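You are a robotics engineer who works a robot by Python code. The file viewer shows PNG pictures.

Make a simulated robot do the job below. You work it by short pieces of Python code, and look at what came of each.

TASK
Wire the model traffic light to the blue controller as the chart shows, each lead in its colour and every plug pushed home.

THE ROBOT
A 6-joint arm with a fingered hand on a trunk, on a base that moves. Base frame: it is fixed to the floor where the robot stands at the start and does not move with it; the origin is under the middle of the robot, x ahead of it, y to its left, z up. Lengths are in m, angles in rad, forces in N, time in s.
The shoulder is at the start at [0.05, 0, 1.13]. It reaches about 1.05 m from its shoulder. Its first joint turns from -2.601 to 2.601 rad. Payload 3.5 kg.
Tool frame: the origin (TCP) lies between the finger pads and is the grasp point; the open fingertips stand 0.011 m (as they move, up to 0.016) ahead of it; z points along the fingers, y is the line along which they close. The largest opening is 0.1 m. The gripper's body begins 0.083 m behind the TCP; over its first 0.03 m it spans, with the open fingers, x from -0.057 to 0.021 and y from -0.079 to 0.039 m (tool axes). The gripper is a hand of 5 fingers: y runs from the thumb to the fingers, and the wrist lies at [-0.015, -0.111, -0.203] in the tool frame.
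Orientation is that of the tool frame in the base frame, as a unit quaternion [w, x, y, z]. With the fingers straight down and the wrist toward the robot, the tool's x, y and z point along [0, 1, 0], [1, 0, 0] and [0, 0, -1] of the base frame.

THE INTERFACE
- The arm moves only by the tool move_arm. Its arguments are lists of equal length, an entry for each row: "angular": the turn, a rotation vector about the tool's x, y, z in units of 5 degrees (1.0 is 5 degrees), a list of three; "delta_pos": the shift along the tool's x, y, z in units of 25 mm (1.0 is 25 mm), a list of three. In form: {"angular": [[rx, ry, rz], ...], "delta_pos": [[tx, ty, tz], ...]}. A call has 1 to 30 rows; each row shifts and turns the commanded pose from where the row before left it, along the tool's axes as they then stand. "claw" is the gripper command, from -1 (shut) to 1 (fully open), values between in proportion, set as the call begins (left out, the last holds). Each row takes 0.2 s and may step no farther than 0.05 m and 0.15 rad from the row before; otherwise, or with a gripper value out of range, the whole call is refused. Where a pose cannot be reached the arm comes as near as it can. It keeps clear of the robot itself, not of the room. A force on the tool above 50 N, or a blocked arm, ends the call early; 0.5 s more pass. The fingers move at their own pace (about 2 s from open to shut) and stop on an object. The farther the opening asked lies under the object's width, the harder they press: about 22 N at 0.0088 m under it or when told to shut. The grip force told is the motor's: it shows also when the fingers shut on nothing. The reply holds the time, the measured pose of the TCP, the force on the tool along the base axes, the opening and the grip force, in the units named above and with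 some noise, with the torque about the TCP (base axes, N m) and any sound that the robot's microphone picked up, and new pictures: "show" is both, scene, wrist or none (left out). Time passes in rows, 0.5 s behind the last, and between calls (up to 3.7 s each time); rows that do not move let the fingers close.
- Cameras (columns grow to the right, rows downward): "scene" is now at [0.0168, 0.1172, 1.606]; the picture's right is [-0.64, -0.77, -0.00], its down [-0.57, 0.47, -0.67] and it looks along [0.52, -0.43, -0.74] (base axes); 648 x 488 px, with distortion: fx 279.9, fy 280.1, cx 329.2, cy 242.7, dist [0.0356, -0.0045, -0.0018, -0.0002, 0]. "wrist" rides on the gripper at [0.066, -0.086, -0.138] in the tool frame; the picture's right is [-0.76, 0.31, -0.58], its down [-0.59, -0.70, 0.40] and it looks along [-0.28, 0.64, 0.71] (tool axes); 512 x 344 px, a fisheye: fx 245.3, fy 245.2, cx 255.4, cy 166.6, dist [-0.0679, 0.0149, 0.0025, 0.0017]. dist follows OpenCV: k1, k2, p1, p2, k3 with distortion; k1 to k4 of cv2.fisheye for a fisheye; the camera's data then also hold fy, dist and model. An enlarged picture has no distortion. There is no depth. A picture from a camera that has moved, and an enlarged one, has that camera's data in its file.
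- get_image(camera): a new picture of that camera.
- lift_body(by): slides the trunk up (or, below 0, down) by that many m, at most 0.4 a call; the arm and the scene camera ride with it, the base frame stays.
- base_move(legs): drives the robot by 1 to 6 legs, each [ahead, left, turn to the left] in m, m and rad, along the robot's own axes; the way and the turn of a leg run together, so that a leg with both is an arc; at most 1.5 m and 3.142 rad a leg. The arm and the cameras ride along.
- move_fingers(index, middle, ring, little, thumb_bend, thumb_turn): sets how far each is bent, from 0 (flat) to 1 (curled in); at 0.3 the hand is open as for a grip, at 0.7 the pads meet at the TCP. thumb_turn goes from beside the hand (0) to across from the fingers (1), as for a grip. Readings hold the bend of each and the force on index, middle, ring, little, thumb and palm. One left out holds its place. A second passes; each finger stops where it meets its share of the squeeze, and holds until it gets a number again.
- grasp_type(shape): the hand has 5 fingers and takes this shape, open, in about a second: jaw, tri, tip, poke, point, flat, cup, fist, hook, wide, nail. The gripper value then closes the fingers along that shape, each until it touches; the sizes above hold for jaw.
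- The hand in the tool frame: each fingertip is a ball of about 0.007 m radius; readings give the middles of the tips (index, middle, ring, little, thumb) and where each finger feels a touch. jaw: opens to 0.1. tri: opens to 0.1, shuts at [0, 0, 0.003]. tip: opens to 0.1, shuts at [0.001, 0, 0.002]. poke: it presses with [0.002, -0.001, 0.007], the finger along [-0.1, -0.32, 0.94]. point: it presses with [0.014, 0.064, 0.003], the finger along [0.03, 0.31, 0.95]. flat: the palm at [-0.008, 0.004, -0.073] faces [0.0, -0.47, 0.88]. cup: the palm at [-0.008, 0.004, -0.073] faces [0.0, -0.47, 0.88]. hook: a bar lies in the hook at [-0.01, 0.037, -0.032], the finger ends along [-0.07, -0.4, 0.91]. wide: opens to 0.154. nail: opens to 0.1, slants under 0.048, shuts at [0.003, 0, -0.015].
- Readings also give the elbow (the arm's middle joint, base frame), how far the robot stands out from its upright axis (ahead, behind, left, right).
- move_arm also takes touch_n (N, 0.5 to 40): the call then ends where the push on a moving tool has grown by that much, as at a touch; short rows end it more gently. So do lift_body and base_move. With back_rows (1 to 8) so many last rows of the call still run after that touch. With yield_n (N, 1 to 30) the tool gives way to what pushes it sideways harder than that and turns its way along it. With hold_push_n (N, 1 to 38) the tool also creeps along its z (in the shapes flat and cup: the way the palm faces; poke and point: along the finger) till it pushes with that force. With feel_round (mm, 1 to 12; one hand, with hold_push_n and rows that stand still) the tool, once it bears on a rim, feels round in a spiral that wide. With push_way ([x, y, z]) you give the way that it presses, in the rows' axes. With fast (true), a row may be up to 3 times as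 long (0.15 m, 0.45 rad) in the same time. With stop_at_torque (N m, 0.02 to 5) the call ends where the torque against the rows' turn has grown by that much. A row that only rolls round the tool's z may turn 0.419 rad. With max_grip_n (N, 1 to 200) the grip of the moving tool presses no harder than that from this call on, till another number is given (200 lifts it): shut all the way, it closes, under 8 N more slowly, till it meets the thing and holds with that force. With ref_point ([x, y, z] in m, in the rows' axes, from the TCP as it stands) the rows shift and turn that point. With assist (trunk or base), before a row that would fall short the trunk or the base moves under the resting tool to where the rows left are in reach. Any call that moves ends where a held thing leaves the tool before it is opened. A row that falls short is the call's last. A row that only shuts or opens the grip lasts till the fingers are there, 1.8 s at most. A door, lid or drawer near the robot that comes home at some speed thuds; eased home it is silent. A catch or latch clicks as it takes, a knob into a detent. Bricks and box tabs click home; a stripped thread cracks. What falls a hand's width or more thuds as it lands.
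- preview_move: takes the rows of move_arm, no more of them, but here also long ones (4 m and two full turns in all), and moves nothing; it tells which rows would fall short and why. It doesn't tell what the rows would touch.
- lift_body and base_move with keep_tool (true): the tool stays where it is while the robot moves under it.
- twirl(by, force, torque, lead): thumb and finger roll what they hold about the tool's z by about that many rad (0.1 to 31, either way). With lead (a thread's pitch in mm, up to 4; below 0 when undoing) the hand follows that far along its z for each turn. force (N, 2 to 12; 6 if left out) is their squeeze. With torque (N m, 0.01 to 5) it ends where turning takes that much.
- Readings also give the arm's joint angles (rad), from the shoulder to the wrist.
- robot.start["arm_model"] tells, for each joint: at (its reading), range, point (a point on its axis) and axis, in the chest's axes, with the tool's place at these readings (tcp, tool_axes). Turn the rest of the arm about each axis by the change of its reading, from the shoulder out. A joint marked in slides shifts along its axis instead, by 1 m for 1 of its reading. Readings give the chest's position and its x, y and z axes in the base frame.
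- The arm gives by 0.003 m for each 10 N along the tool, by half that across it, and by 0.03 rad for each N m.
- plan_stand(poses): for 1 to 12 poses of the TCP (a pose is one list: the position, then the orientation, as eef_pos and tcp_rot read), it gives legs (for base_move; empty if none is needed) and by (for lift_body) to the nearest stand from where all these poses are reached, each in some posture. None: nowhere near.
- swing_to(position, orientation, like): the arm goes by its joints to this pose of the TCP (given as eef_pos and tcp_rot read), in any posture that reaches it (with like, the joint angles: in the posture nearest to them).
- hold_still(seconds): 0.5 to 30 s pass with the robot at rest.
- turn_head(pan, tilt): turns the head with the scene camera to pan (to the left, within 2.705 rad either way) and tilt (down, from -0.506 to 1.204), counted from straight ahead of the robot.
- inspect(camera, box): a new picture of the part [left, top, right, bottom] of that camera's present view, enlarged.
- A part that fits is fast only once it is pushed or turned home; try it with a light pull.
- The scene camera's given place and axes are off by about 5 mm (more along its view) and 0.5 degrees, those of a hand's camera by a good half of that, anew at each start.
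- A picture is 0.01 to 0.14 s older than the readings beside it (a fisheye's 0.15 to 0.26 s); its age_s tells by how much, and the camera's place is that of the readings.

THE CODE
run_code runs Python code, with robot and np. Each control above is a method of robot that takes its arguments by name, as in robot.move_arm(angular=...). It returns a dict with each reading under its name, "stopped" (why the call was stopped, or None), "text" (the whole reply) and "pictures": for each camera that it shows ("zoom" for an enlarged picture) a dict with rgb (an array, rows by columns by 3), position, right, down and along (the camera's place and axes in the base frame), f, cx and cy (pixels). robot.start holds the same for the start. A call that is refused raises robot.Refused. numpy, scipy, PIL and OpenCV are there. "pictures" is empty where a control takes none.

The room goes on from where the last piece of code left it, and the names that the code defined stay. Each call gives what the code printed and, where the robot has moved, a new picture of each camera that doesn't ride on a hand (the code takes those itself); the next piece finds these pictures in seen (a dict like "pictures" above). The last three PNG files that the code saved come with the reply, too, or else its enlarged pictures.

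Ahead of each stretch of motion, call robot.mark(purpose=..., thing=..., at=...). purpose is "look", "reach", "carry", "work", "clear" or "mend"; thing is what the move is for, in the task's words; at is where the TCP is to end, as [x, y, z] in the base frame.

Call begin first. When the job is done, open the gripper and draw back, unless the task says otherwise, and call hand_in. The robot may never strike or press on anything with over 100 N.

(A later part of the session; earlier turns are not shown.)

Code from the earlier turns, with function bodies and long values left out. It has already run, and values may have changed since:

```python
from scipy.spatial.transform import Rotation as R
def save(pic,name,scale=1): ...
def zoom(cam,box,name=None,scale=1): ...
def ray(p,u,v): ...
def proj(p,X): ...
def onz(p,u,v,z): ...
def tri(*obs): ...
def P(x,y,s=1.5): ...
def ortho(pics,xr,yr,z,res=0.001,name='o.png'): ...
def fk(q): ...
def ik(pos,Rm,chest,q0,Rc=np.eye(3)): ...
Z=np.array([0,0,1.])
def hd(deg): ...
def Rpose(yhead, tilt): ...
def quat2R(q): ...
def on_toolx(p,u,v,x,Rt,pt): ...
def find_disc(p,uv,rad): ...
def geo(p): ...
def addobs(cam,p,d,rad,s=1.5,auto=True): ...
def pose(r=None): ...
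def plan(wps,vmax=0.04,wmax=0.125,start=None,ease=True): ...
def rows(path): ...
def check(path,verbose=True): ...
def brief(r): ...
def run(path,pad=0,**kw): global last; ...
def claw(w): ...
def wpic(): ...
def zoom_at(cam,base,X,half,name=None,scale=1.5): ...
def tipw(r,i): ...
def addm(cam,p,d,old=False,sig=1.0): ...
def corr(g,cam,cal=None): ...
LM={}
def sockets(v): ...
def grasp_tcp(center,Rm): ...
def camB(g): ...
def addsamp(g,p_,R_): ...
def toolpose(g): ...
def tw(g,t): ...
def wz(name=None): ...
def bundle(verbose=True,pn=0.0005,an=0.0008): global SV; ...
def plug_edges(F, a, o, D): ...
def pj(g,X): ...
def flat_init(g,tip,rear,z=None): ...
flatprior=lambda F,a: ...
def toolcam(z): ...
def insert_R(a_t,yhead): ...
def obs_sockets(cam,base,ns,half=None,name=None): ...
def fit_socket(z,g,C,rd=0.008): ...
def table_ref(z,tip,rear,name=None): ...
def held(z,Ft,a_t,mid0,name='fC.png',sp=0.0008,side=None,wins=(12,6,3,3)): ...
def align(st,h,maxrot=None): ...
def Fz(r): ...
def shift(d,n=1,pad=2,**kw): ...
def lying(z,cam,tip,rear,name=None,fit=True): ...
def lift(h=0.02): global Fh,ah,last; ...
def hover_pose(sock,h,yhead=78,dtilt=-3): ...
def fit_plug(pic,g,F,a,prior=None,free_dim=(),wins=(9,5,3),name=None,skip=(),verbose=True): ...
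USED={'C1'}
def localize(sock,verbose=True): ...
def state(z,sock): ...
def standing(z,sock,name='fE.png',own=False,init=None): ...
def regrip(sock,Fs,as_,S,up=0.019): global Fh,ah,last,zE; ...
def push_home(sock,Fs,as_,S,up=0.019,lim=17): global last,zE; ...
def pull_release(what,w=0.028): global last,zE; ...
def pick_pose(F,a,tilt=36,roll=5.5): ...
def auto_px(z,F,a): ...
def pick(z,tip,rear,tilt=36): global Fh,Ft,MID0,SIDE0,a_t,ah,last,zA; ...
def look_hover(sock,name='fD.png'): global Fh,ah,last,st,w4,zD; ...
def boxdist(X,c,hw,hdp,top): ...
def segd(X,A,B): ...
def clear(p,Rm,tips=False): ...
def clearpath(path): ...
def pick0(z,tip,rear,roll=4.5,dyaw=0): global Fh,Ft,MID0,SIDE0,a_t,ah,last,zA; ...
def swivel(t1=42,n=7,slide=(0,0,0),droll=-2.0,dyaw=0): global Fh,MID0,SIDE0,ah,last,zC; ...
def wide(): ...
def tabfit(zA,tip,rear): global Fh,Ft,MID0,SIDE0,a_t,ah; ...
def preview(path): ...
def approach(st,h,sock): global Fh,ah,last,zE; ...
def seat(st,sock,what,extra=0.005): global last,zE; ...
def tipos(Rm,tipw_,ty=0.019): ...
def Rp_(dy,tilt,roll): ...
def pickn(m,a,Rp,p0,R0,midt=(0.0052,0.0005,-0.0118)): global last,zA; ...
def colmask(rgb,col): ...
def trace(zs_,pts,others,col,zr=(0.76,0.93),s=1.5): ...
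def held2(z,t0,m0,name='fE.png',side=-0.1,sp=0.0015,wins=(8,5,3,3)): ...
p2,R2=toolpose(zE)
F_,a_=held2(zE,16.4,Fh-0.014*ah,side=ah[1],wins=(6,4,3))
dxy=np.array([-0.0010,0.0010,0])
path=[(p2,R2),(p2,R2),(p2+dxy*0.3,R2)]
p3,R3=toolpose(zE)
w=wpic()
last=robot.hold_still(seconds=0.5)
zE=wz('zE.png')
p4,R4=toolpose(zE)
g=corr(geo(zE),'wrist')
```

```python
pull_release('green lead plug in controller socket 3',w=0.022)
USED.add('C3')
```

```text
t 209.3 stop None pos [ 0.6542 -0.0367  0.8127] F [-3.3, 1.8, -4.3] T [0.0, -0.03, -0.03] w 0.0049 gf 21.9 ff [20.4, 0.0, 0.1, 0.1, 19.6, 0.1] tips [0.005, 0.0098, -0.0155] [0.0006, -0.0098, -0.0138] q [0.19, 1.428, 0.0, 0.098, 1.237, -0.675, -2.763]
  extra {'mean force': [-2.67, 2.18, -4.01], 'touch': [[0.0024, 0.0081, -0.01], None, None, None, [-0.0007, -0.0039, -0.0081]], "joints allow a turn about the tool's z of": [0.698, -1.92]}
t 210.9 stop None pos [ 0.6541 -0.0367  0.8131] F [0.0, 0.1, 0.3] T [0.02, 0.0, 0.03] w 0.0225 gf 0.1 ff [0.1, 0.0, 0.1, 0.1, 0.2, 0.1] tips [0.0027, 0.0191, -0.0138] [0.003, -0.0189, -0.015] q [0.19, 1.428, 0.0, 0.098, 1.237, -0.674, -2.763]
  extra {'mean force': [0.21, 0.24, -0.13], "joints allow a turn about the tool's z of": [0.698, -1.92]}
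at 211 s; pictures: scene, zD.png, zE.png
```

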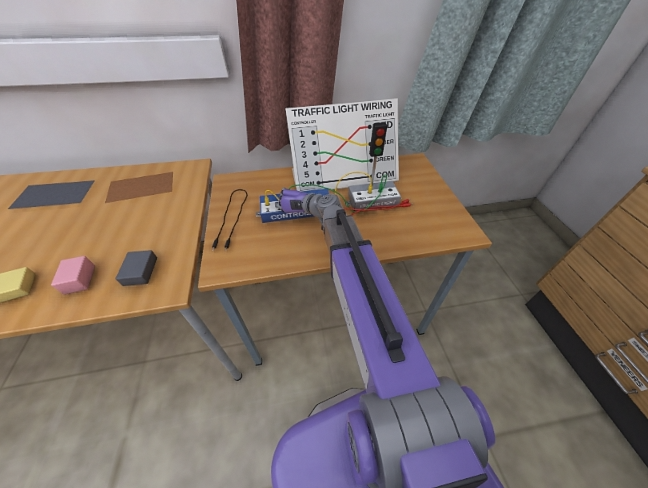

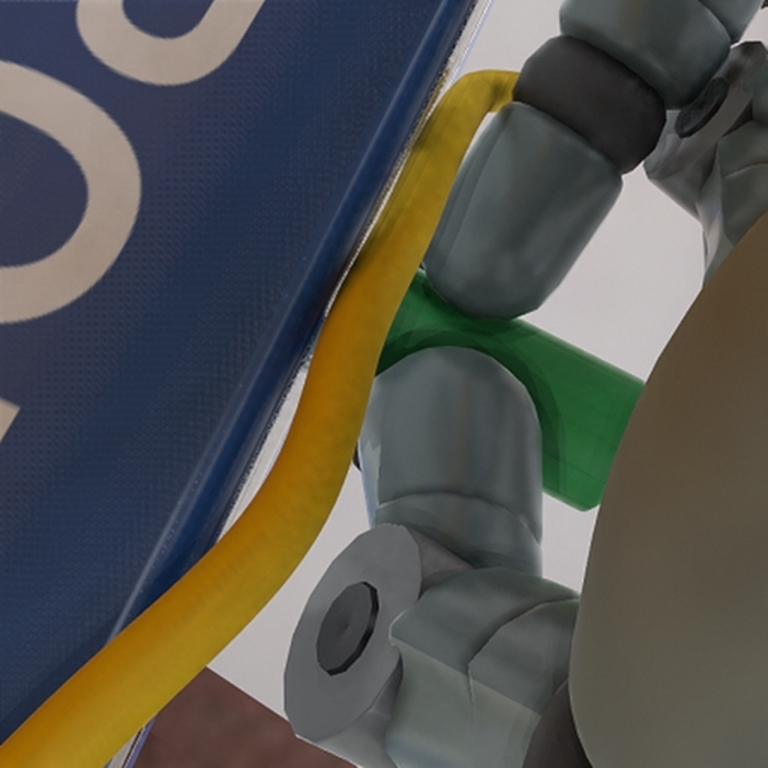

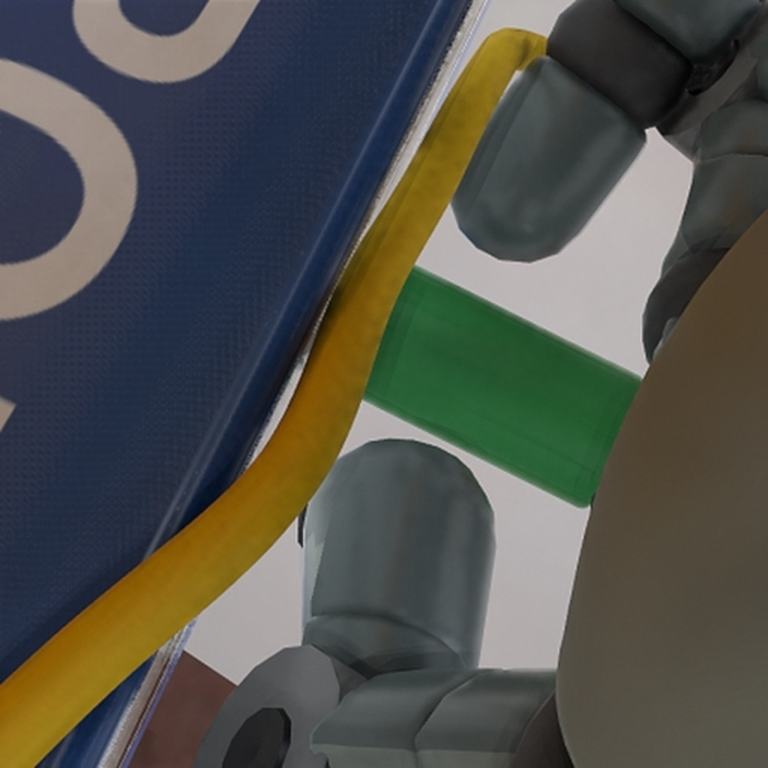

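```python
sc=seen['scene']
zr=zoom_at('scene',sc,np.array([0.50,-0.44,0.77]),22,'zr.png')
zr2=zoom_at('scene',sc,np.array([0.50,-0.30,0.78]),66,'zr2.png')
zk=zoom_at('scene',sc,np.array([0.66,0.2,0.77]),60,'zk.png')
```

```text
at 211 s; pictures: zr.png, zr2.png, zk.png
```

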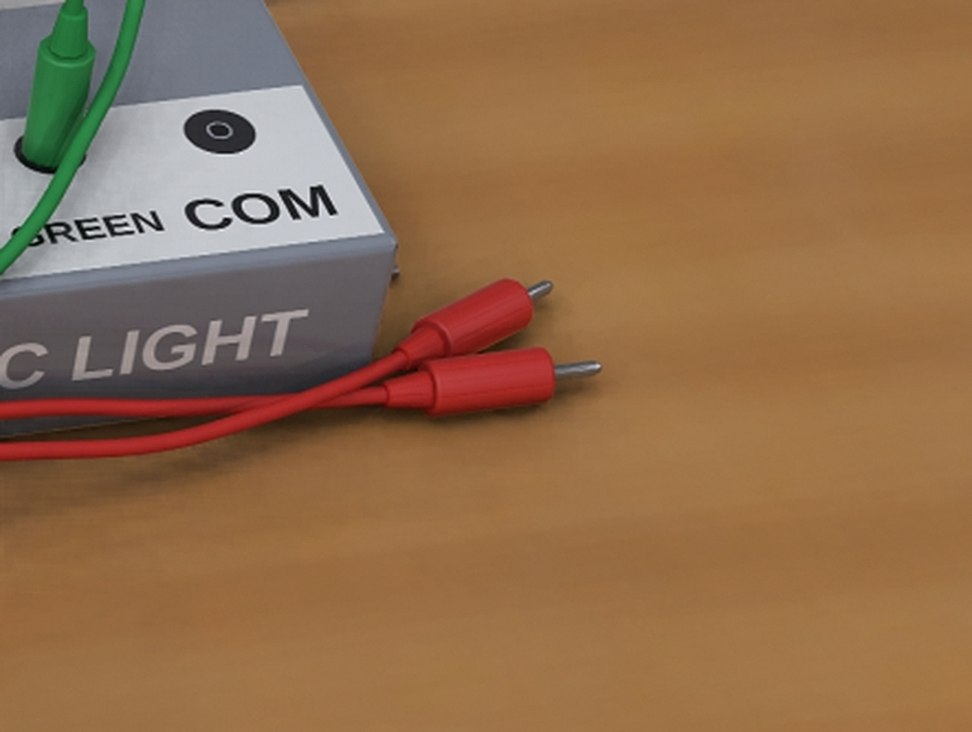

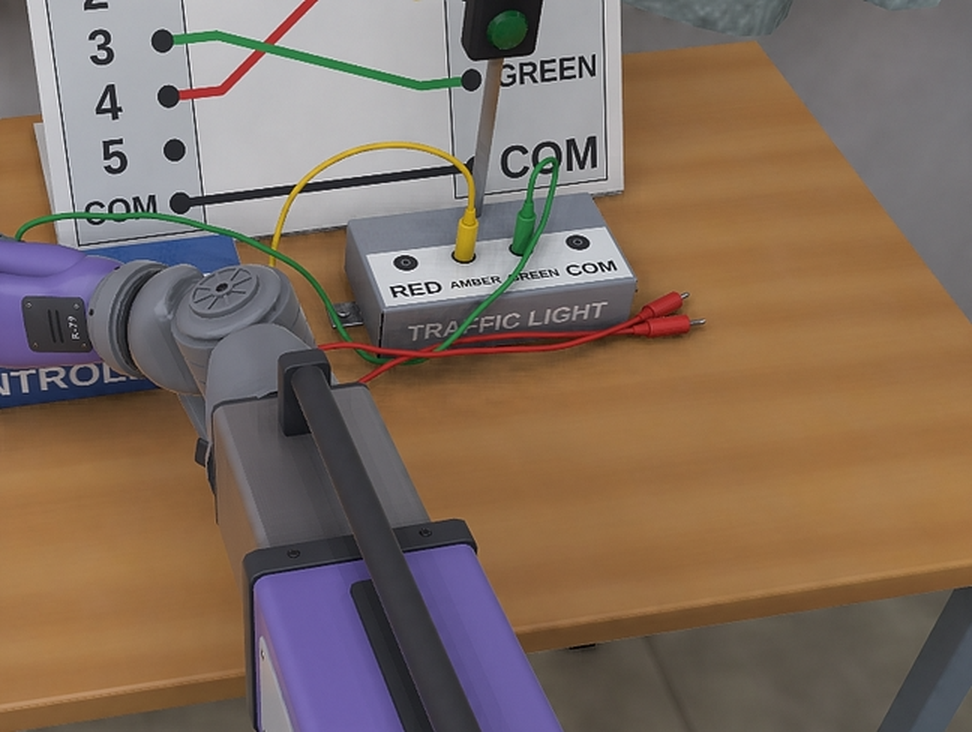

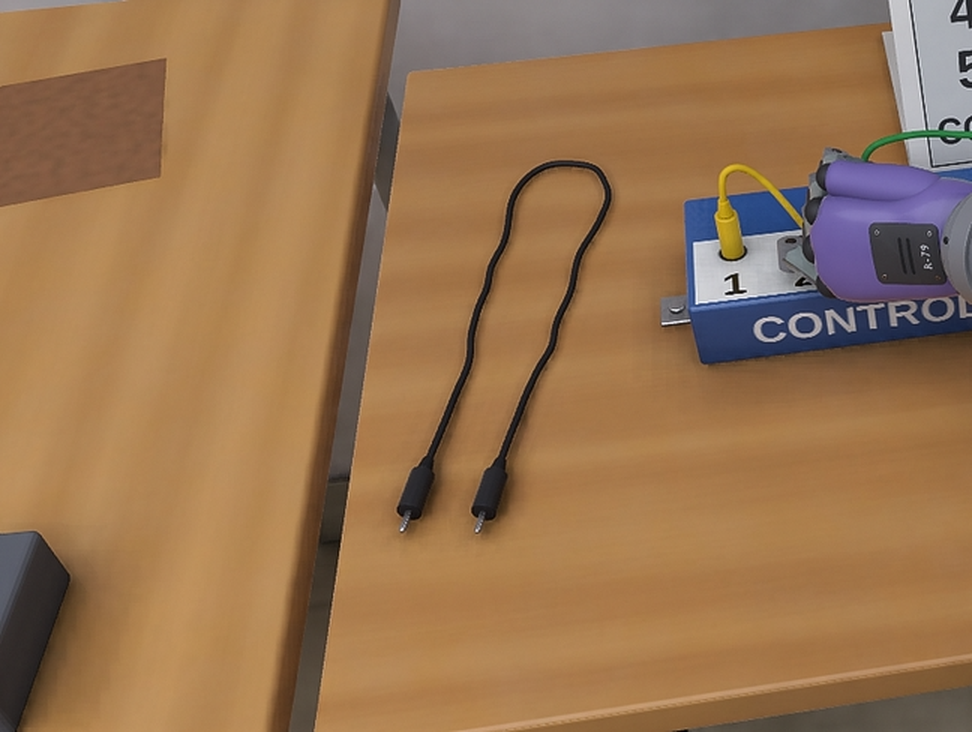

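```python
FB,aB=lying(zr,'scene',(602,367),(430,389),name='fB.png')[:2]
FA,aA=lying(zr,'scene',(552,286),(425,335),name='fA.png')[:2]
print(FB,aB,FA,aA)
gs=corr(geo(sc),'scene')
for uv in ((299,432),(737,367),(637,230),(318,262)):
    print(uv,onz(gs,uv[0]/1.5,uv[1]/1.5,0.76))
for j in robot.start['arm_model']['joints'] if isinstance(robot.start['arm_model'],dict) and 'joints' in robot.start['arm_model'] else [robot.start['arm_model']]: print(j)
```

```text
fit n 71 of 73 rms 0.6
lying mid [ 0.505  -0.4407  0.7665] yaw -101.6
fit n 65 of 73 rms 0.89
lying mid [ 0.5228 -0.4483  0.7665] yaw -77.6
[ 0.5022 -0.4544  0.7665] [-0.2006 -0.9797  0.0002] [ 0.5258 -0.4619  0.7665] [ 0.215  -0.9766 -0.0007]
(299, 432) [0.4302 0.3127 0.76  ]
(737, 367) [ 0.233  -0.5911  0.76  ]
(637, 230) [ 0.7859 -0.7232  0.76  ]
(318, 262) [0.9904 0.2042 0.76  ]
{'at': [1.50395, 1.65457, 0.0, 0.08238, 0.64438, -1.59767, -1.46695], 'range': [[-2.56563, 2.56563], [0.66323, 2.40855], [0.0, 0.0], [0.0, 0.33161], [-2.86234, 2.86234], [-2.00713, 2.00713], [-3.00197, 3.00197]], 'point': [[0.0504, 0.0007, -0.1297], [0.0505, 0.0008, 0.0003], [0.0745, -0.3572, 0.0307], [0.0813, -0.4589, 0.0393], [0.0813, -0.4589, 0.0393], [0.0879, -0.5583, 0.0478], [0.127, -0.5584, -0.0042]], 'axis': [[-0.0004, -0.0007, -1.0], [-0.9978, -0.0667, 0.0005], [0.0, 0.0, 0.0], [0.0666, -0.9942, 0.0844], [0.0666, -0.9942, 0.0844], [-0.7946, -0.104, -0.5981], [0.6015, -0.0005, -0.7989]], 'slides': [False, False, False, True, False, False, False], 'tcp': [0.199, -0.5435, -0.1553], 'tool_axes': [[0.0, 1.0, -0.0007], [1.0, 0.0, -0.0005], [-0.0005, -0.0007, -1.0]]}
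at 211 s; pictures: fB.png, fA.png
```

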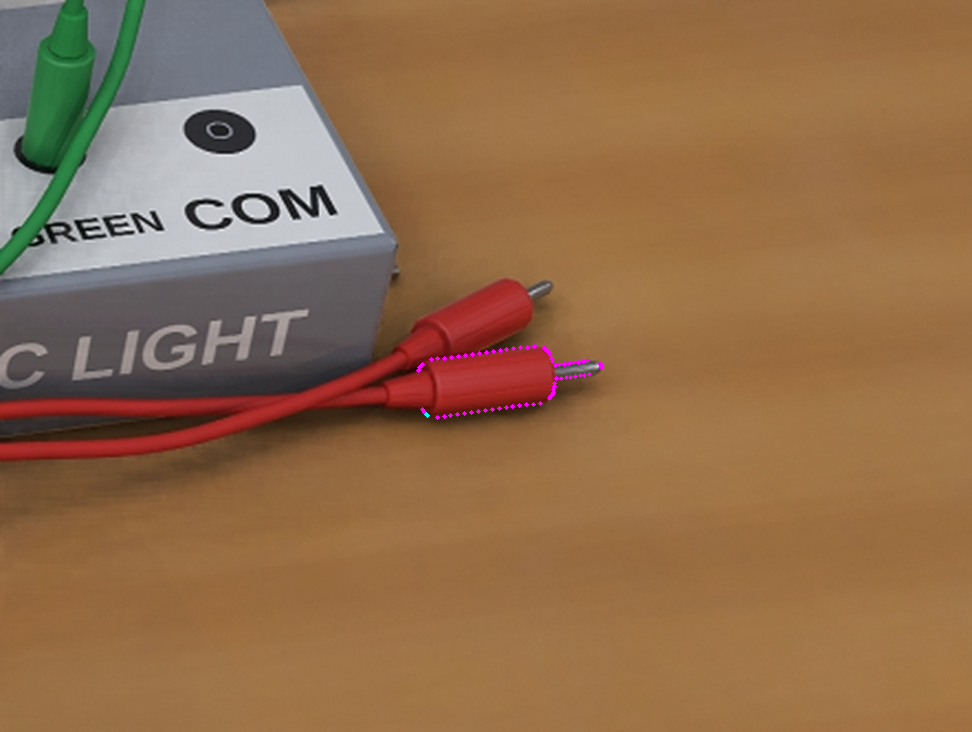

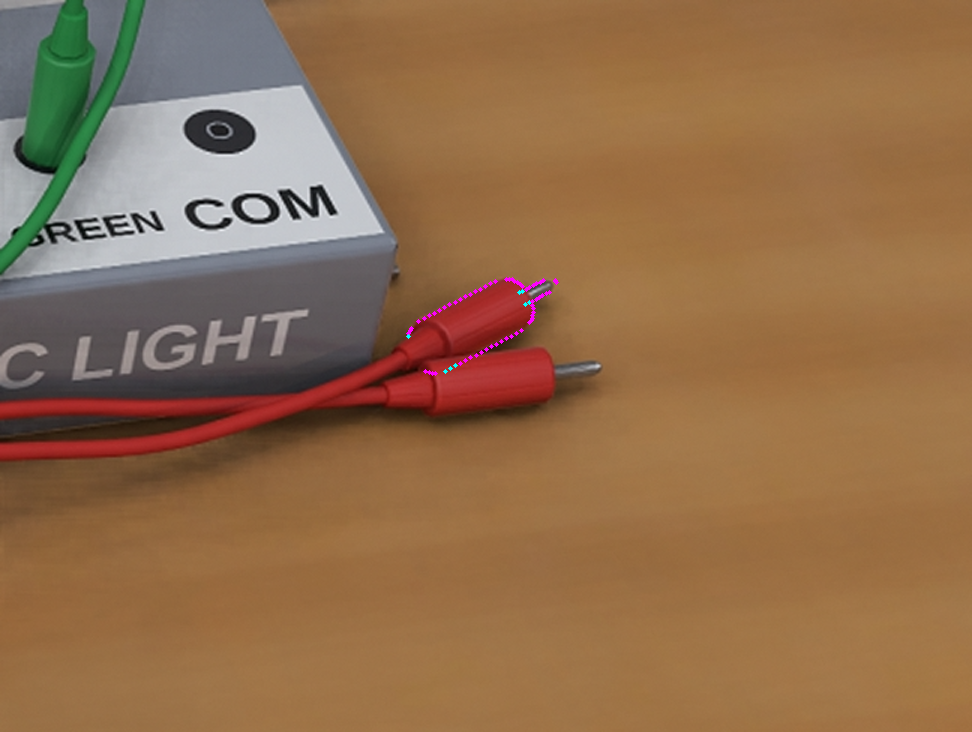

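```python
def Rr(yh,tilt,roll): return R.from_rotvec(hd(yh+90)*np.radians(roll)).as_matrix()@Rpose(yh,tilt)
ch=np.array(last['chest position']); Rc=np.array(last['chest axes']).T
PN=np.array([0.003,0,-0.0145])
def ikp(X,Rm,q0,dz=0): 
    return ik(X-Rm@PN,Rm,ch+Z*dz,q0,Rc)
q0=np.array([0.7,1.5,0,0.1,0,-1.0,-0.6])
Xs=FB+0.007*aB
for t,ro in ((0,0),(15,0),(20,0)):
    Rm=Rr(-11.6,t,ro); q=ikp(Xs,Rm,q0); print('start',t,ro,q.round(2),clear(Xs-Rm@PN,Rm))
qs=q
for Xe in (np.array([0.375,-0.22,0.7685]),np.array([0.42,-0.23,0.7685])):
  for t,ro in ((0,0),(20,0),(20,15),(0,20),(10,20),(25,10)):
    q=qs.copy()
    for k in np.linspace(0,1,12):
        Rm=Rr(-11.6+k*(-170+11.6),t,ro*k); q=ikp(Xs+k*(Xe-Xs),Rm,q)
    print('end',Xe[:2],t,ro,q.round(2),clear(Xe-Rm@PN,Rm))
for m in (np.array([0.38,-0.24,0.7665]),np.array([0.425,-0.25,0.7665])):
  for ph in (90,100,110,120):
    Rm=Rr(ph-90,27,1); print('pick',m[:2],ph,ikp(m,Rm,qs).round(2),clear(m-Rm@PN,Rm))
```

```text
start 0 0 [ 0.74  1.52  0.    0.2   0.38 -0.98 -0.67] {'table': (0.002, 22)}
start 15 0 [ 0.8   1.51  0.    0.22  0.6  -1.13 -0.67] {'table': (0.0016, 22)}
start 20 0 [ 0.82  1.5   0.    0.23  0.67 -1.17 -0.66] {'table': (0.0014, 22)}
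end [ 0.375 -0.22 ] 0 0 [ 0.3   1.52  0.    0.14 -0.32 -2.09  2.59] {'table': (0.004, 22)}
end [ 0.375 -0.22 ] 20 0 [ 0.21  1.49  0.    0.11 -0.54 -1.97  2.79] {'table': (0.0034, 22)}
end [ 0.375 -0.22 ] 20 15 [ 0.24  1.52  0.    0.07 -0.43 -1.77  2.85] {'table': (-0.0002, 5)}
end [ 0.375 -0.22 ] 0 20 [ 0.36  1.56  0.    0.08 -0.15 -1.81  2.59] {'table': (0.0043, 21)}
end [ 0.375 -0.22 ] 10 20 [ 0.31  1.55  0.    0.06 -0.27 -1.75  2.72] {'table': (0.0021, 4)}
end [ 0.375 -0.22 ] 25 10 [ 0.2   1.5   0.    0.08 -0.52 -1.82  2.9 ] {'table': (-0.0006, 5)}
end [ 0.42 -0.23] 0 0 [ 0.3   1.52  0.    0.18 -0.32 -2.09  2.59] {'table': (0.004, 22)}
end [ 0.42 -0.23] 20 0 [ 0.21  1.49  0.    0.16 -0.55 -1.98  2.78] {'table': (0.0034, 22)}
end [ 0.42 -0.23] 20 15 [ 0.24  1.53  0.    0.11 -0.43 -1.78  2.85] {'table': (-0.0002, 5)}
end [ 0.42 -0.23] 0 20 [ 0.35  1.56  0.    0.12 -0.15 -1.82  2.6 ] {'table': (0.0043, 21)}
end [ 0.42 -0.23] 10 20 [ 0.3   1.55  0.    0.11 -0.27 -1.75  2.73] {'table': (0.0021, 4)}
end [ 0.42 -0.23] 25 10 [ 0.2   1.5   0.    0.13 -0.53 -1.83  2.89] {'table': (-0.0006, 5)}
pick [ 0.38 -0.24] 90 [ 0.73  1.45  0.    0.04  0.77 -1.29 -0.73] {'table': (0.0007, 5)}
pick [ 0.38 -0.24] 100 [ 0.73  1.46  0.    0.06  0.77 -1.41 -0.85] {'table': (0.0007, 5)}
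pick [ 0.38 -0.24] 110 [ 0.73  1.46  0.    0.09  0.77 -1.53 -0.97] {'table': (0.0007, 5)}
pick [ 0.38 -0.24] 120 [ 0.71  1.47  0.    0.11  0.75 -1.64 -1.08] {'table': (0.0007, 5)}
pick [ 0.425 -0.25 ] 90 [ 0.69  1.46  0.    0.08  0.76 -1.27 -0.69] {'table': (0.0007, 5)}
pick [ 0.425 -0.25 ] 100 [ 0.69  1.47  0.    0.1   0.77 -1.39 -0.82] {'table': (0.0007, 5)}
pick [ 0.425 -0.25 ] 110 [ 0.69  1.47  0.    0.13  0.77 -1.51 -0.94] {'table': (0.0007, 5)}
pick [ 0.425 -0.25 ] 120 [ 0.68  1.47  0.    0.15  0.75 -1.62 -1.05] {'table': (0.0007, 5)}
at 211 s; pictures: none, as the robot has not moved
```

```python
qi=np.array(last['joint angles'])
for dz in (0,0.07,0.14):
    print('dz',dz)
    for s_,yh in (('C4',82),('TR',58),('CC',75),('TC',82)):
        for phi in (15,20):
            Rm=Rpose(yh,-(90-phi)); print('  ',s_,phi,ikp(LM[s_]+Z*0.016,Rm,qi,dz).round(2))
    Xe=np.array([0.40,-0.22,0.7685])
    for yh in (-155,-170):
        q=qs.copy()
        for k in np.linspace(0,1,12):
            Rm=Rr(-11.6+k*(yh+11.6),12,18*k); q=ikp(Xs+k*(Xe-Xs),Rm,q,dz)
        print('   end',yh,q.round(2))
    for ph in (110,130): print('   pick',ph,ikp(np.array([0.40,-0.24,0.7665]),Rr(ph-90,27,1),qs,dz).round(2))
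# preview of real limits
p0,R0=pose()
def pv(ps):
    A,D=rows([(p0,R0)]+ps)
    t=robot.preview_move(angular=A,delta_pos=D)['text']; print(t[:900])
ps=[(np.array([0.55,-0.1,0.95]),Rpose(60,-40)),(np.array([0.48,-0.4,0.9]),Rr(-11,12,0))]
for yh in (-60,-100,-130,-145,-155,-165,-175,-185):
    Rm=Rr(yh,12,18); ps.append((Xe-Rm@PN,Rm))
pv(ps)
```

```text
dz 0
   C4 15 [ 0.28  1.4   0.    0.11  1.45 -0.79 -3.02]
   C4 20 [ 0.28  1.42  0.    0.11  1.33 -0.81 -2.86]
   TR 15 [ 0.52  1.39  0.    0.1   1.46 -0.62 -3.  ]
   TR 20 [ 0.53  1.42  0.    0.1   1.31 -0.64 -2.8 ]
   CC 15 [ 0.38  1.39  0.    0.1   1.45 -0.77 -3.02]
   CC 20 [ 0.38  1.42  0.    0.1   1.33 -0.79 -2.86]
   TC 15 [ 0.79  1.42  0.    0.21  1.4  -1.29 -3.08]
   TC 20 [ 0.78  1.45  0.    0.22  1.32 -1.3  -2.98]
   end -155 [ 0.27  1.54  0.    0.07 -0.35 -1.69  2.51]
   end -170 [ 0.28  1.55  0.    0.09 -0.3  -1.77  2.76]
   pick 110 [ 0.7   1.47  0.    0.1   0.77 -1.52 -0.95]
   pick 130 [ 0.67  1.47  0.    0.15  0.72 -1.74 -1.18]
dz 0.07
   C4 15 [ 0.28  1.28  0.    0.12  1.57 -0.78 -3.18]
   C4 20 [ 0.28  1.31  0.    0.12  1.44 -0.78 -3.02]
   TR 15 [ 0.52  1.28  0.    0.11  1.63 -0.61 -3.2 ]
   TR 20 [ 0.53  1.3   0.    0.11  1.47 -0.62 -3.  ]
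   CC 15 [ 0.38  1.28  0.    0.12  1.57 -0.76 -3.19]
   CC 20 [ 0.38  1.31  0.    0.12  1.45 -0.77 -3.02]
   TC 15 [ 0.79  1.33  0.    0.23  1.43 -1.27 -3.18]
   TC 20 [ 0.78  1.35  0.    0.23  1.35 -1.27 -3.08]
   end -155 [ 0.27  1.42  0.    0.08 -0.35 -1.57  2.56]
   end -170 [ 0.28  1.42  0.    0.1  -0.3  -1.66  2.8 ]
   pick 110 [ 0.7   1.35  0.    0.11  0.77 -1.43 -1.03]
   pick 130 [ 0.67  1.36  0.    0.16  0.71 -1.65 -1.25]
dz 0.14
   C4 15 [ 0.28  1.17  0.    0.14  1.67 -0.79 -3.34]
   C4 20 [ 0.28  1.2   0.    0.15  1.55 -0.78 -3.18]
   TR 15 [ 0.52  1.17  0.    0.14  1.78 -0.63 -3.38]
   TR 20 [ 0.52  1.19  0.    0.14  1.62 -0.62 -3.19]
   CC 15 [ 0.38  1.17  0.    0.14  1.69 -0.77 -3.35]
   CC 20 [ 0.38  1.2   0.    0.14  1.56 -0.76 -3.18]
   TC 15 [ 0.79  1.23  0.    0.25  1.45 -1.26 -3.27]
   TC 20 [ 0.78  1.25  0.    0.25  1.38 -1.25 -3.18]
   end -155 [ 0.27  1.3   0.    0.09 -0.35 -1.46  2.6 ]
   end -170 [ 0.28  1.31  0.    0.11 -0.3  -1.54  2.83]
   pick 110 [ 0.7   1.24  0.    0.13  0.79 -1.35 -1.11]
   pick 130 [ 0.67  1.26  0.    0.18  0.71 -1.58 -1.32]
would fall short: row 4 (row 4: joint 3 at its end (1 is at the shoulder); short by 0.002 m and 0.628 rad; another posture of the arm reaches the last pose; with assist the robot looks for a place from which the rows are in reach)
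fingertips at the last pose, as now bent (base frame): [[0.382, -0.22, 0.765], [0.408, -0.206, 0.79], [0.412, -0.19, 0.795], [0.411, -0.18, 0.801], [0.418, -0.223, 0.777]]
at 211 s; pictures: scene
```

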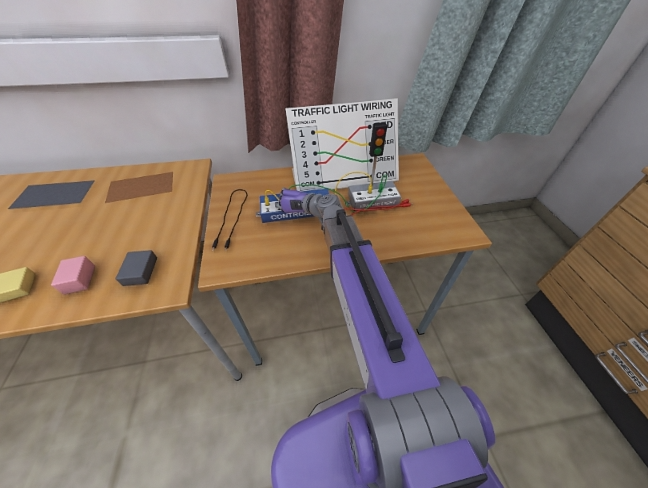

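```python
p0,R0=pose()
Rh=Rr(-11.6,10,0); Xs=FB+0.008*aB
ph=Xs+Z*0.04-Rh@PN
wps=[(p0-0.018*R0[:,2]+Z*0.008,R0),
     (p0-0.06*R0[:,2]+Z*0.045,Rpose(76,-62)),
     (np.array([0.52,-0.20,0.925]),Rpose(45,-35)),
     (np.array([0.485,-0.40,0.90]),Rpose(5,0)),
     (ph,Rh)]
path=plan(wps,vmax=0.04,wmax=0.125)
print(check(path)); clearpath(path[3:]); preview(path)
```

```text
rows 21 min [ 0.18  1.43  0.    0.02  0.47 -1.28 -2.77] max [ 0.79  1.79  0.    0.21  1.24 -0.68 -0.64] maxstep [0.05 0.07 0.   0.02 0.15 0.07 0.23]
(True, array([[ 0.1917,  1.4266,  0.    ,  0.0986,  1.2397, -0.6765, -2.7656],
       [ 0.1914,  1.4448,  0.    ,  0.0824,  1.2184, -0.6823, -2.7381],
       [ 0.1836,  1.511 ,  0.    ,  0.0582,  1.091 , -0.7011, -2.5443],
       [ 0.1754,  1.5808,  0.    ,  0.0384,  0.9451, -0.7291, -2.315 ],
       [ 0.1812,  1.6278,  0.    ,  0.0255,  0.8046, -0.7432, -2.0936],
       [ 0.2153,  1.6725,  0.    ,  0.0195,  0.6963, -0.7931, -1.9145],
       [ 0.2662,  1.7113,  0.    ,  0.0203,  0.6205, -0.86  , -1.7781],
       [ 0.3207,  1.742 ,  0.    ,  0.0268,  0.5655, -0.9289, -1.6714],
       [ 0.3739,  1.7665,  0.    ,  0.0384,  0.5145, -0.9979, -1.5703],
       [ 0.417 ,  1.782 ,  0.    ,  0.0521,  0.4695, -1.0567, -1.4693],
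       [ 0.466 ,  1.7854,  0.    ,  0.0636,  0.4721, -1.0933, -1.3851],
       [ 0.5139,  1.7859,  0.    ,  0.0769,  0.4746, -1.1291, -1.302 ],
       [ 0.5598,  1.7837,  0.    ,  0.0918,  0.4763, -1.1638, -1.2192],
       [ 0.6028,  1.779 ,  0.    ,  0.1083,  0.477 , -1.1968, -1.1359],
       [ 0.6422,  1.7718,  0.    ,  0.1261,  0.4766, -1.2281, -1.0514],
       [ 0.6777,  1.7626,  0.    ,  0.145 ,  0.4751, -1.2574, -0.9652],
       [ 0.7087,  1.7514,  0.    ,  0.1647,  0.4726, -1.2845, -0.8768],
       [ 0.7384,  1.729 ,  0.    ,  0.181 ,  0.479 , -1.2817, -0.794 ],
       [ 0.7612,  1.6763,  0.    ,  0.1918,  0.4937, -1.232 , -0.7331],
       [ 0.7754,  1.6214,  0.    ,  0.2021,  0.5068, -1.1797, -0.6867],
       [ 0.7829,  1.5862,  0.    ,  0.2095,  0.5151, -1.1459, -0.6575],
       [ 0.7861,  1.5703,  0.    ,  0.2132,  0.519 , -1.1304, -0.6434]]))
clear {}
every row is in reach
at 211 s; pictures: scene
```

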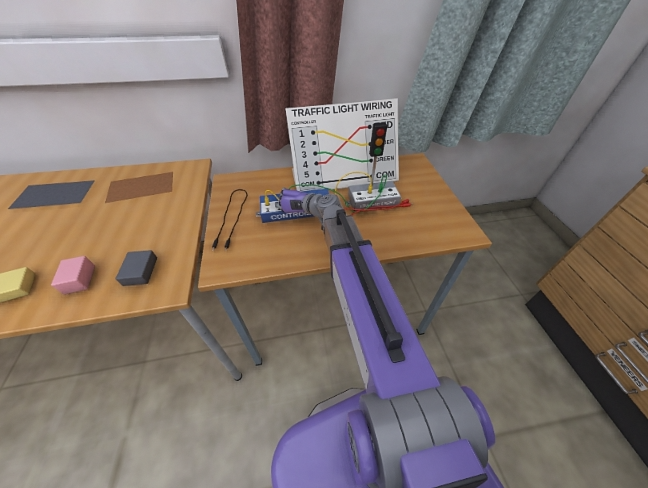

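```python
robot.mark(purpose='clear',thing='green lead plug in controller socket 3',at=wps[1][0].tolist())
pa=plan(wps[:2],vmax=0.025)
r=run(pa)
robot.mark(purpose='reach',thing='red lead plug (to turn it round)',at=ph.tolist())
pb=plan(wps[2:],start=wps[1])
r=run(pb,claw=claw(0.016))
last=robot.hold_still(seconds=0.5); brief(last)
w=wpic(); save(w,'w.png',1.5)
sc=robot.get_image(camera='scene')['pictures']['scene']
z1=zoom_at('scene',sc,np.array([0.56,-0.18,0.80]),75,'z1.png')
zw=zoom_at('wrist',w,FB,60,'zw.png')
```

```text
t 212.5 stop None pos [ 0.5994 -0.0265  0.8817] F [0.3, 0.7, -0.5] T [0.0, -0.01, 0.02] w 0.0225 gf 0.0 ff [0.1, 0.0, 0.0, 0.0, 0.0, 0.0] tips [0.0027, 0.0191, -0.0138] [0.003, -0.0189, -0.015] q [0.178, 1.571, 0.0, 0.042, 0.979, -0.73, -2.368]
  extra {"joints allow a turn about the tool's z of": [0.873, -1.92]}
t 216.6 stop None pos [ 0.5018 -0.4657  0.7955] F [0.9, -0.6, -0.1] T [-0.02, -0.01, -0.01] w 0.0155 gf 0.2 ff [0.1, 0.1, 0.1, 0.1, 0.1, 0.0] tips [0.0037, 0.015, -0.0144] [0.0036, -0.0147, -0.0149] q [0.785, 1.574, 0.0, 0.215, 0.515, -1.136, -0.641]
  extra {"joints allow a turn about the tool's z of": [2.443, -0.698]}
t 217.1 stop None pos [ 0.5016 -0.4658  0.7951] F [0.4, 0.8, -0.5] T [0.0, 0.04, -0.03] w 0.0155 gf 0.1 ff [0.0, 0.0, 0.0, 0.0, 0.0, 0.0] tips [0.0037, 0.015, -0.0144] [0.0036, -0.0147, -0.0149] q [0.785, 1.574, 0.0, 0.213, 0.515, -1.134, -0.642]
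  extra {'mean force': [0.39, -0.1, 0.12]}
at 217 s; pictures: scene, w.png, z1.png, zw.png
```

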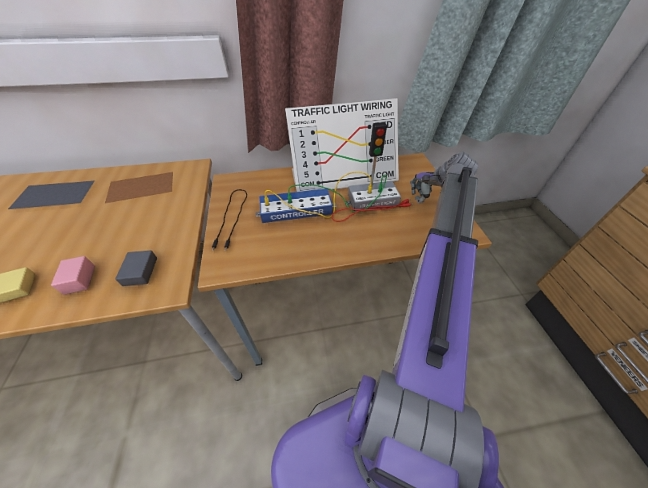

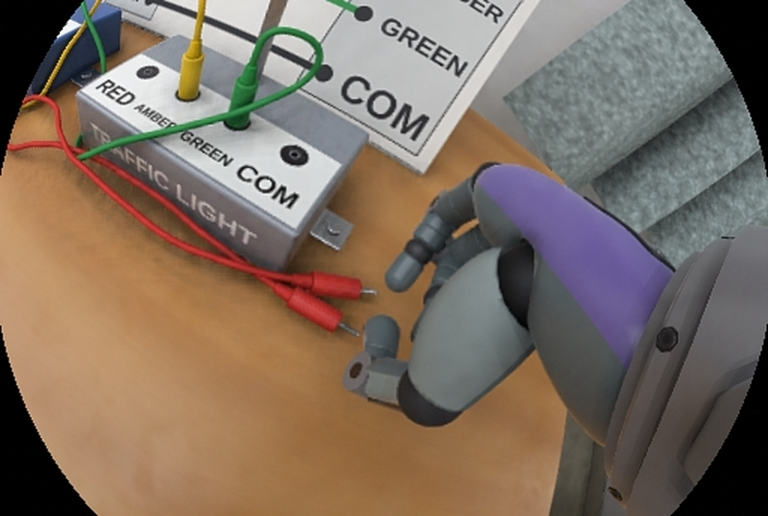

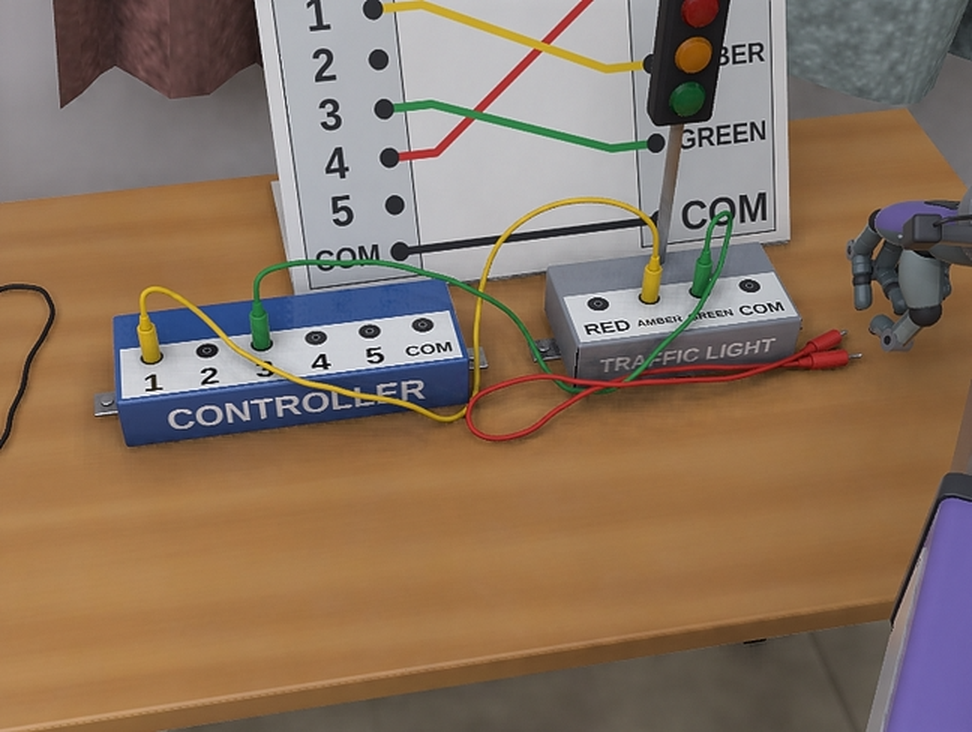

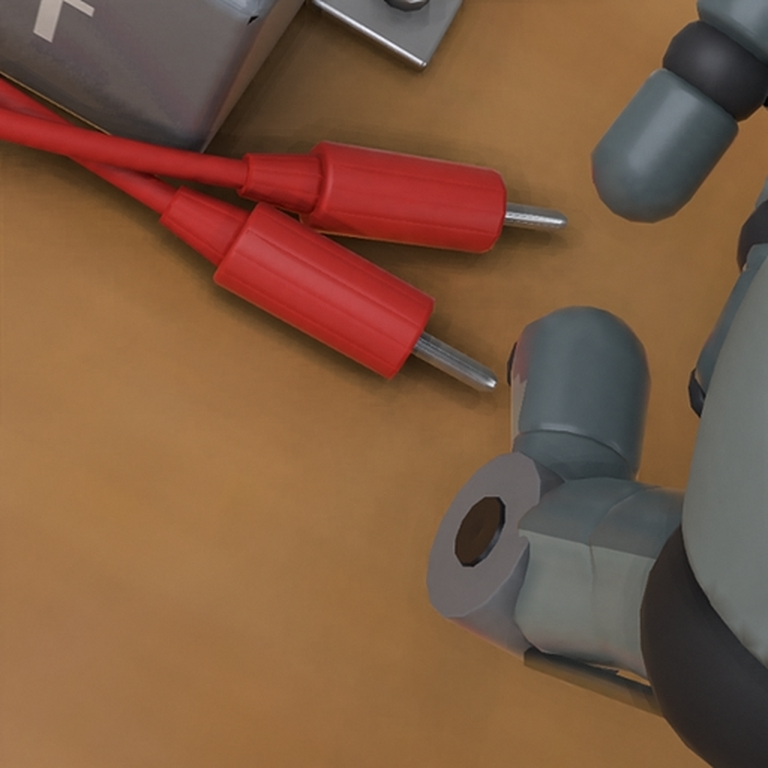

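```python
z2=zoom_at('scene',sc,np.array([0.535,-0.25,0.78]),24,'z2.png')
z3=zoom('wrist',[0,30,130,160],'z3.png',1.5)
FB,aB=lying(zw,'wrist',(496,384),(238,243),name='fB.png')[:2]
FA,aA=lying(zw,'wrist',(567,220),(315,186),name=None)[:2]
print(FB,aB,FA,aA)
```

```text
fit n 73 of 73 rms 0.79
lying mid [ 0.5046 -0.4404  0.7665] yaw -102.1
fit n 71 of 73 rms 0.95
lying mid [ 0.5223 -0.4479  0.7665] yaw -77.0
[ 0.5016 -0.454   0.7665] [-0.2093 -0.9778  0.0002] [ 0.5255 -0.4616  0.7665] [ 0.2244 -0.9745 -0.0006]
at 217 s; pictures: z2.png, z3.png, fB.png
```

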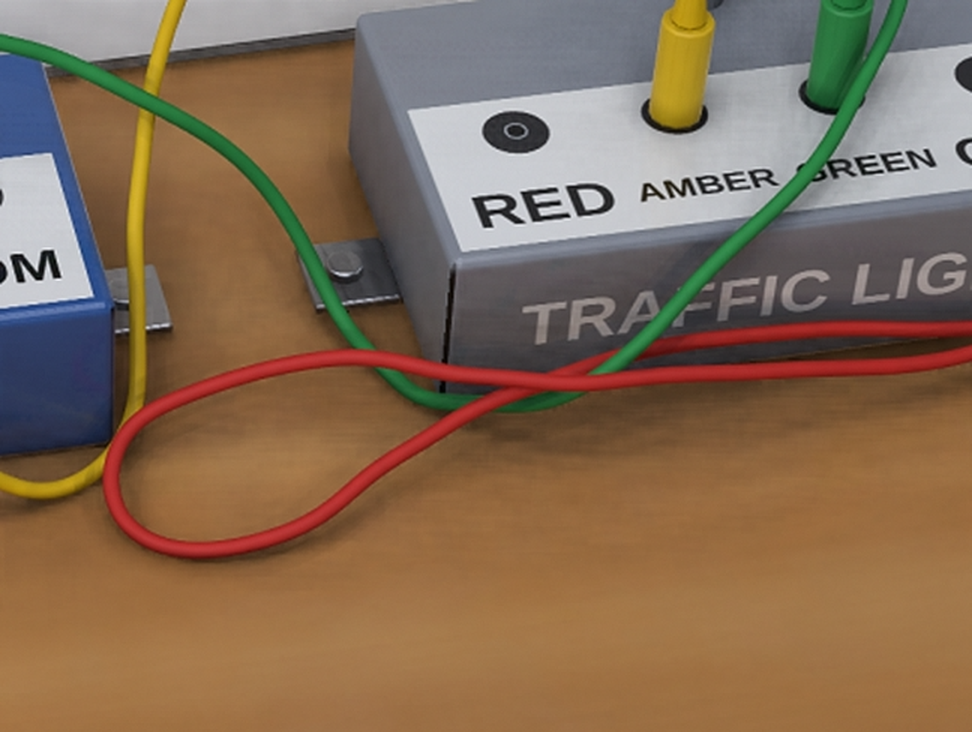

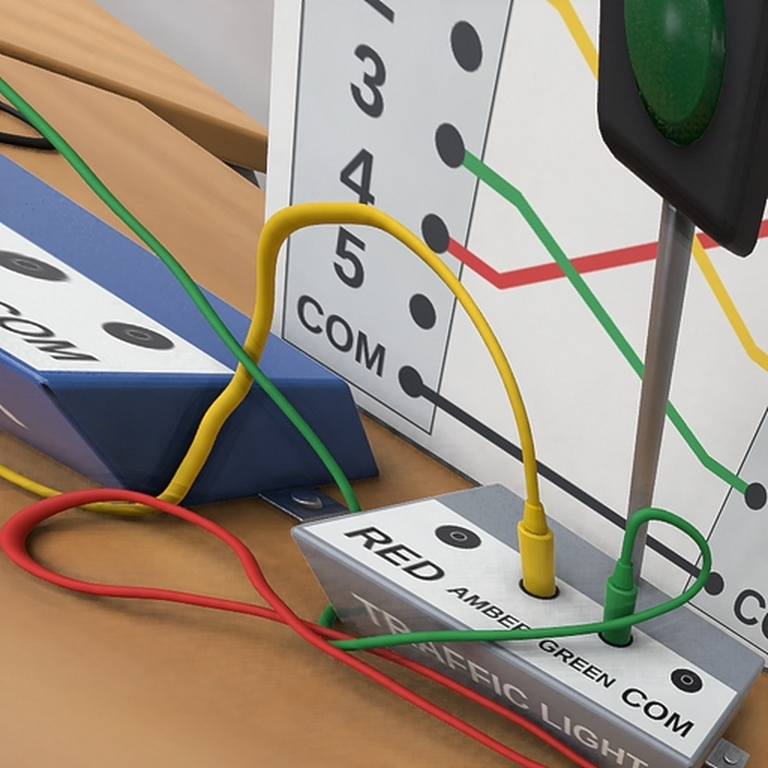

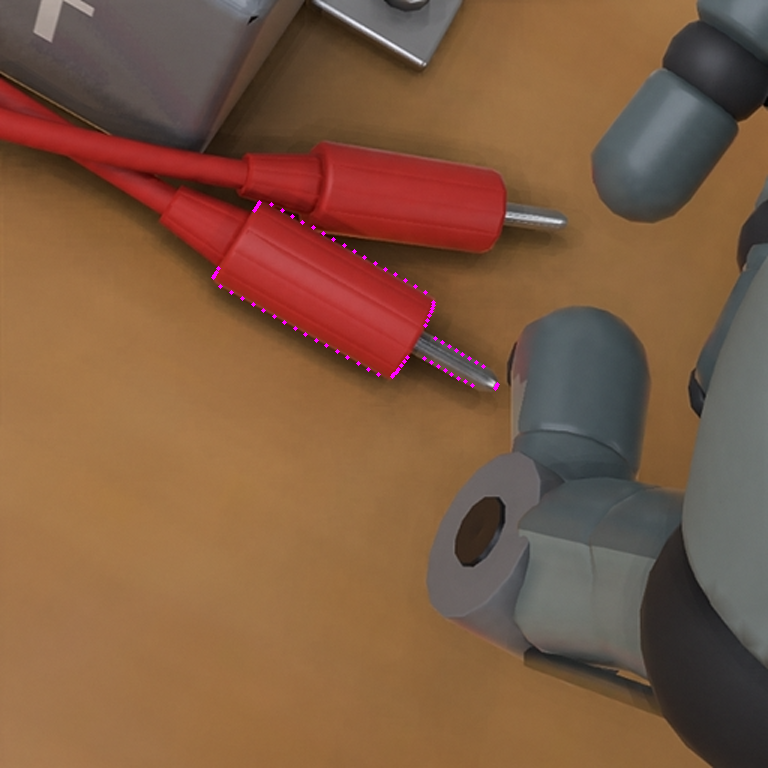

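```python
PP=np.array([0.003,0,-0.0115])
p_,R_=toolpose(zw)
XA=FA+0.0085*aA
R0A=Rr(9,10,0); pA=XA-R0A@PP
print('grip',clear(pA,R0A))
def turnpath(X0,yh0,pts,start):
    wps=[]
    for (x,y,z,yh,t,ro) in pts:
        Rm=Rr(yh,t,ro); wps.append((np.array([x,y,z])-Rm@PP,Rm))
    return plan(wps,vmax=0.022,wmax=0.11,start=start)
ptsA=[(XA[0]-0.002,XA[1],0.785,7,10,0),(0.475,-0.465,0.79,-25,8,0),(0.425,-0.42,0.783,-62,5,4),(0.40,-0.345,0.777,-100,5,8),(0.405,-0.265,0.773,-135,10,12),(0.43,-0.185,0.771,-165,12,13)]
pt=turnpath(XA,9,ptsA,(pA,R0A))
pd=plan([(pA+Z*0.02,R0A),(pA,R0A)],vmax=0.012,start=(p_,R_))
ok,Q=check(pd+pt[1:]); print(Q[-1].round(2)); clearpath(pd+pt[1:])
def pvs(path,step=2):
    ps=path[::step]+([path[-1]] if (len(path)-1)%step else [])
    A,D=rows(ps); print(robot.preview_move(angular=A,delta_pos=D)['text'].split('fingertips')[0][:500])
pvs(pd+pt[1:])
for ph_ in (105,115,125): print('pick',ph_,ikp(np.array([0.436,-0.207,0.7665]),Rr(ph_-90,27,1),qs).round(2))
```

```text
grip {'table': (0.0048, 22)}
rows 38 min [ 0.19  1.52  0.    0.07 -0.49 -1.85 -1.  ] max [ 0.79  1.57  0.    0.28  0.64 -0.94  2.74] maxstep [0.03 0.01 0.   0.02 0.1  0.07 0.16]
[ 0.19  1.55  0.    0.12 -0.35 -1.85  2.74]
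clear {'table': (0.0048, 22, 7)}
every row is in reach

pick 105 [ 0.62  1.46  0.    0.1   0.77 -1.4  -0.83]
pick 115 [ 0.62  1.47  0.    0.12  0.77 -1.52 -0.95]
pick 125 [ 0.6   1.47  0.    0.15  0.75 -1.63 -1.06]
at 217 s; pictures: scene
```

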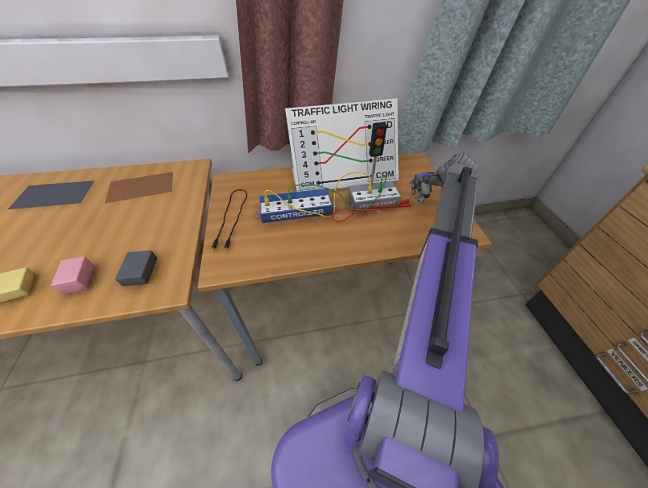

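```python
robot.mark(purpose='reach',thing='far red plug, by its pin (to turn it round)',at=pA.tolist())
r=run(pd,pad=1,touch_n=4)
zA=wz('zA.png')
if not r['stopped']:
    last=robot.move_arm(angular=[[0,0,0]]*6,delta_pos=[[0,0,0]]*6,claw=-1,max_grip_n=7); brief(last)
    zD=wz('zD.png')
```

```text
t 219.9 stop None pos [ 0.5282 -0.4694  0.7546] F [0.1, 0.8, 0.7] T [0.03, 0.02, 0.02] w 0.0155 gf 0.1 ff [0.1, 0.1, 0.1, 0.0, 0.0, 0.0] tips [0.0037, 0.015, -0.0144] [0.0036, -0.0147, -0.0149] q [0.785, 1.524, 0.0, 0.278, 0.634, -1.286, -0.99]
  extra {"joints allow a turn about the tool's z of": [2.443, -0.524]}
t 222.2 stop None pos [ 0.5282 -0.4695  0.755 ] F [-0.5, -0.1, -0.1] T [0.01, 0.03, 0.03] w 0.0001 gf 6.7 ff [0.1, 0.1, 0.0, 0.1, 0.1, 0.0] tips [0.0051, 0.0019, -0.0178] [0.0024, -0.0062, -0.0165] q [0.785, 1.524, 0.0, 0.278, 0.634, -1.286, -0.988]
  extra {'mean force': [-0.21, -0.14, 0.3], "joints allow a turn about the tool's z of": [2.443, -0.524]}
at 222 s; pictures: scene, zA.png, zD.png
```

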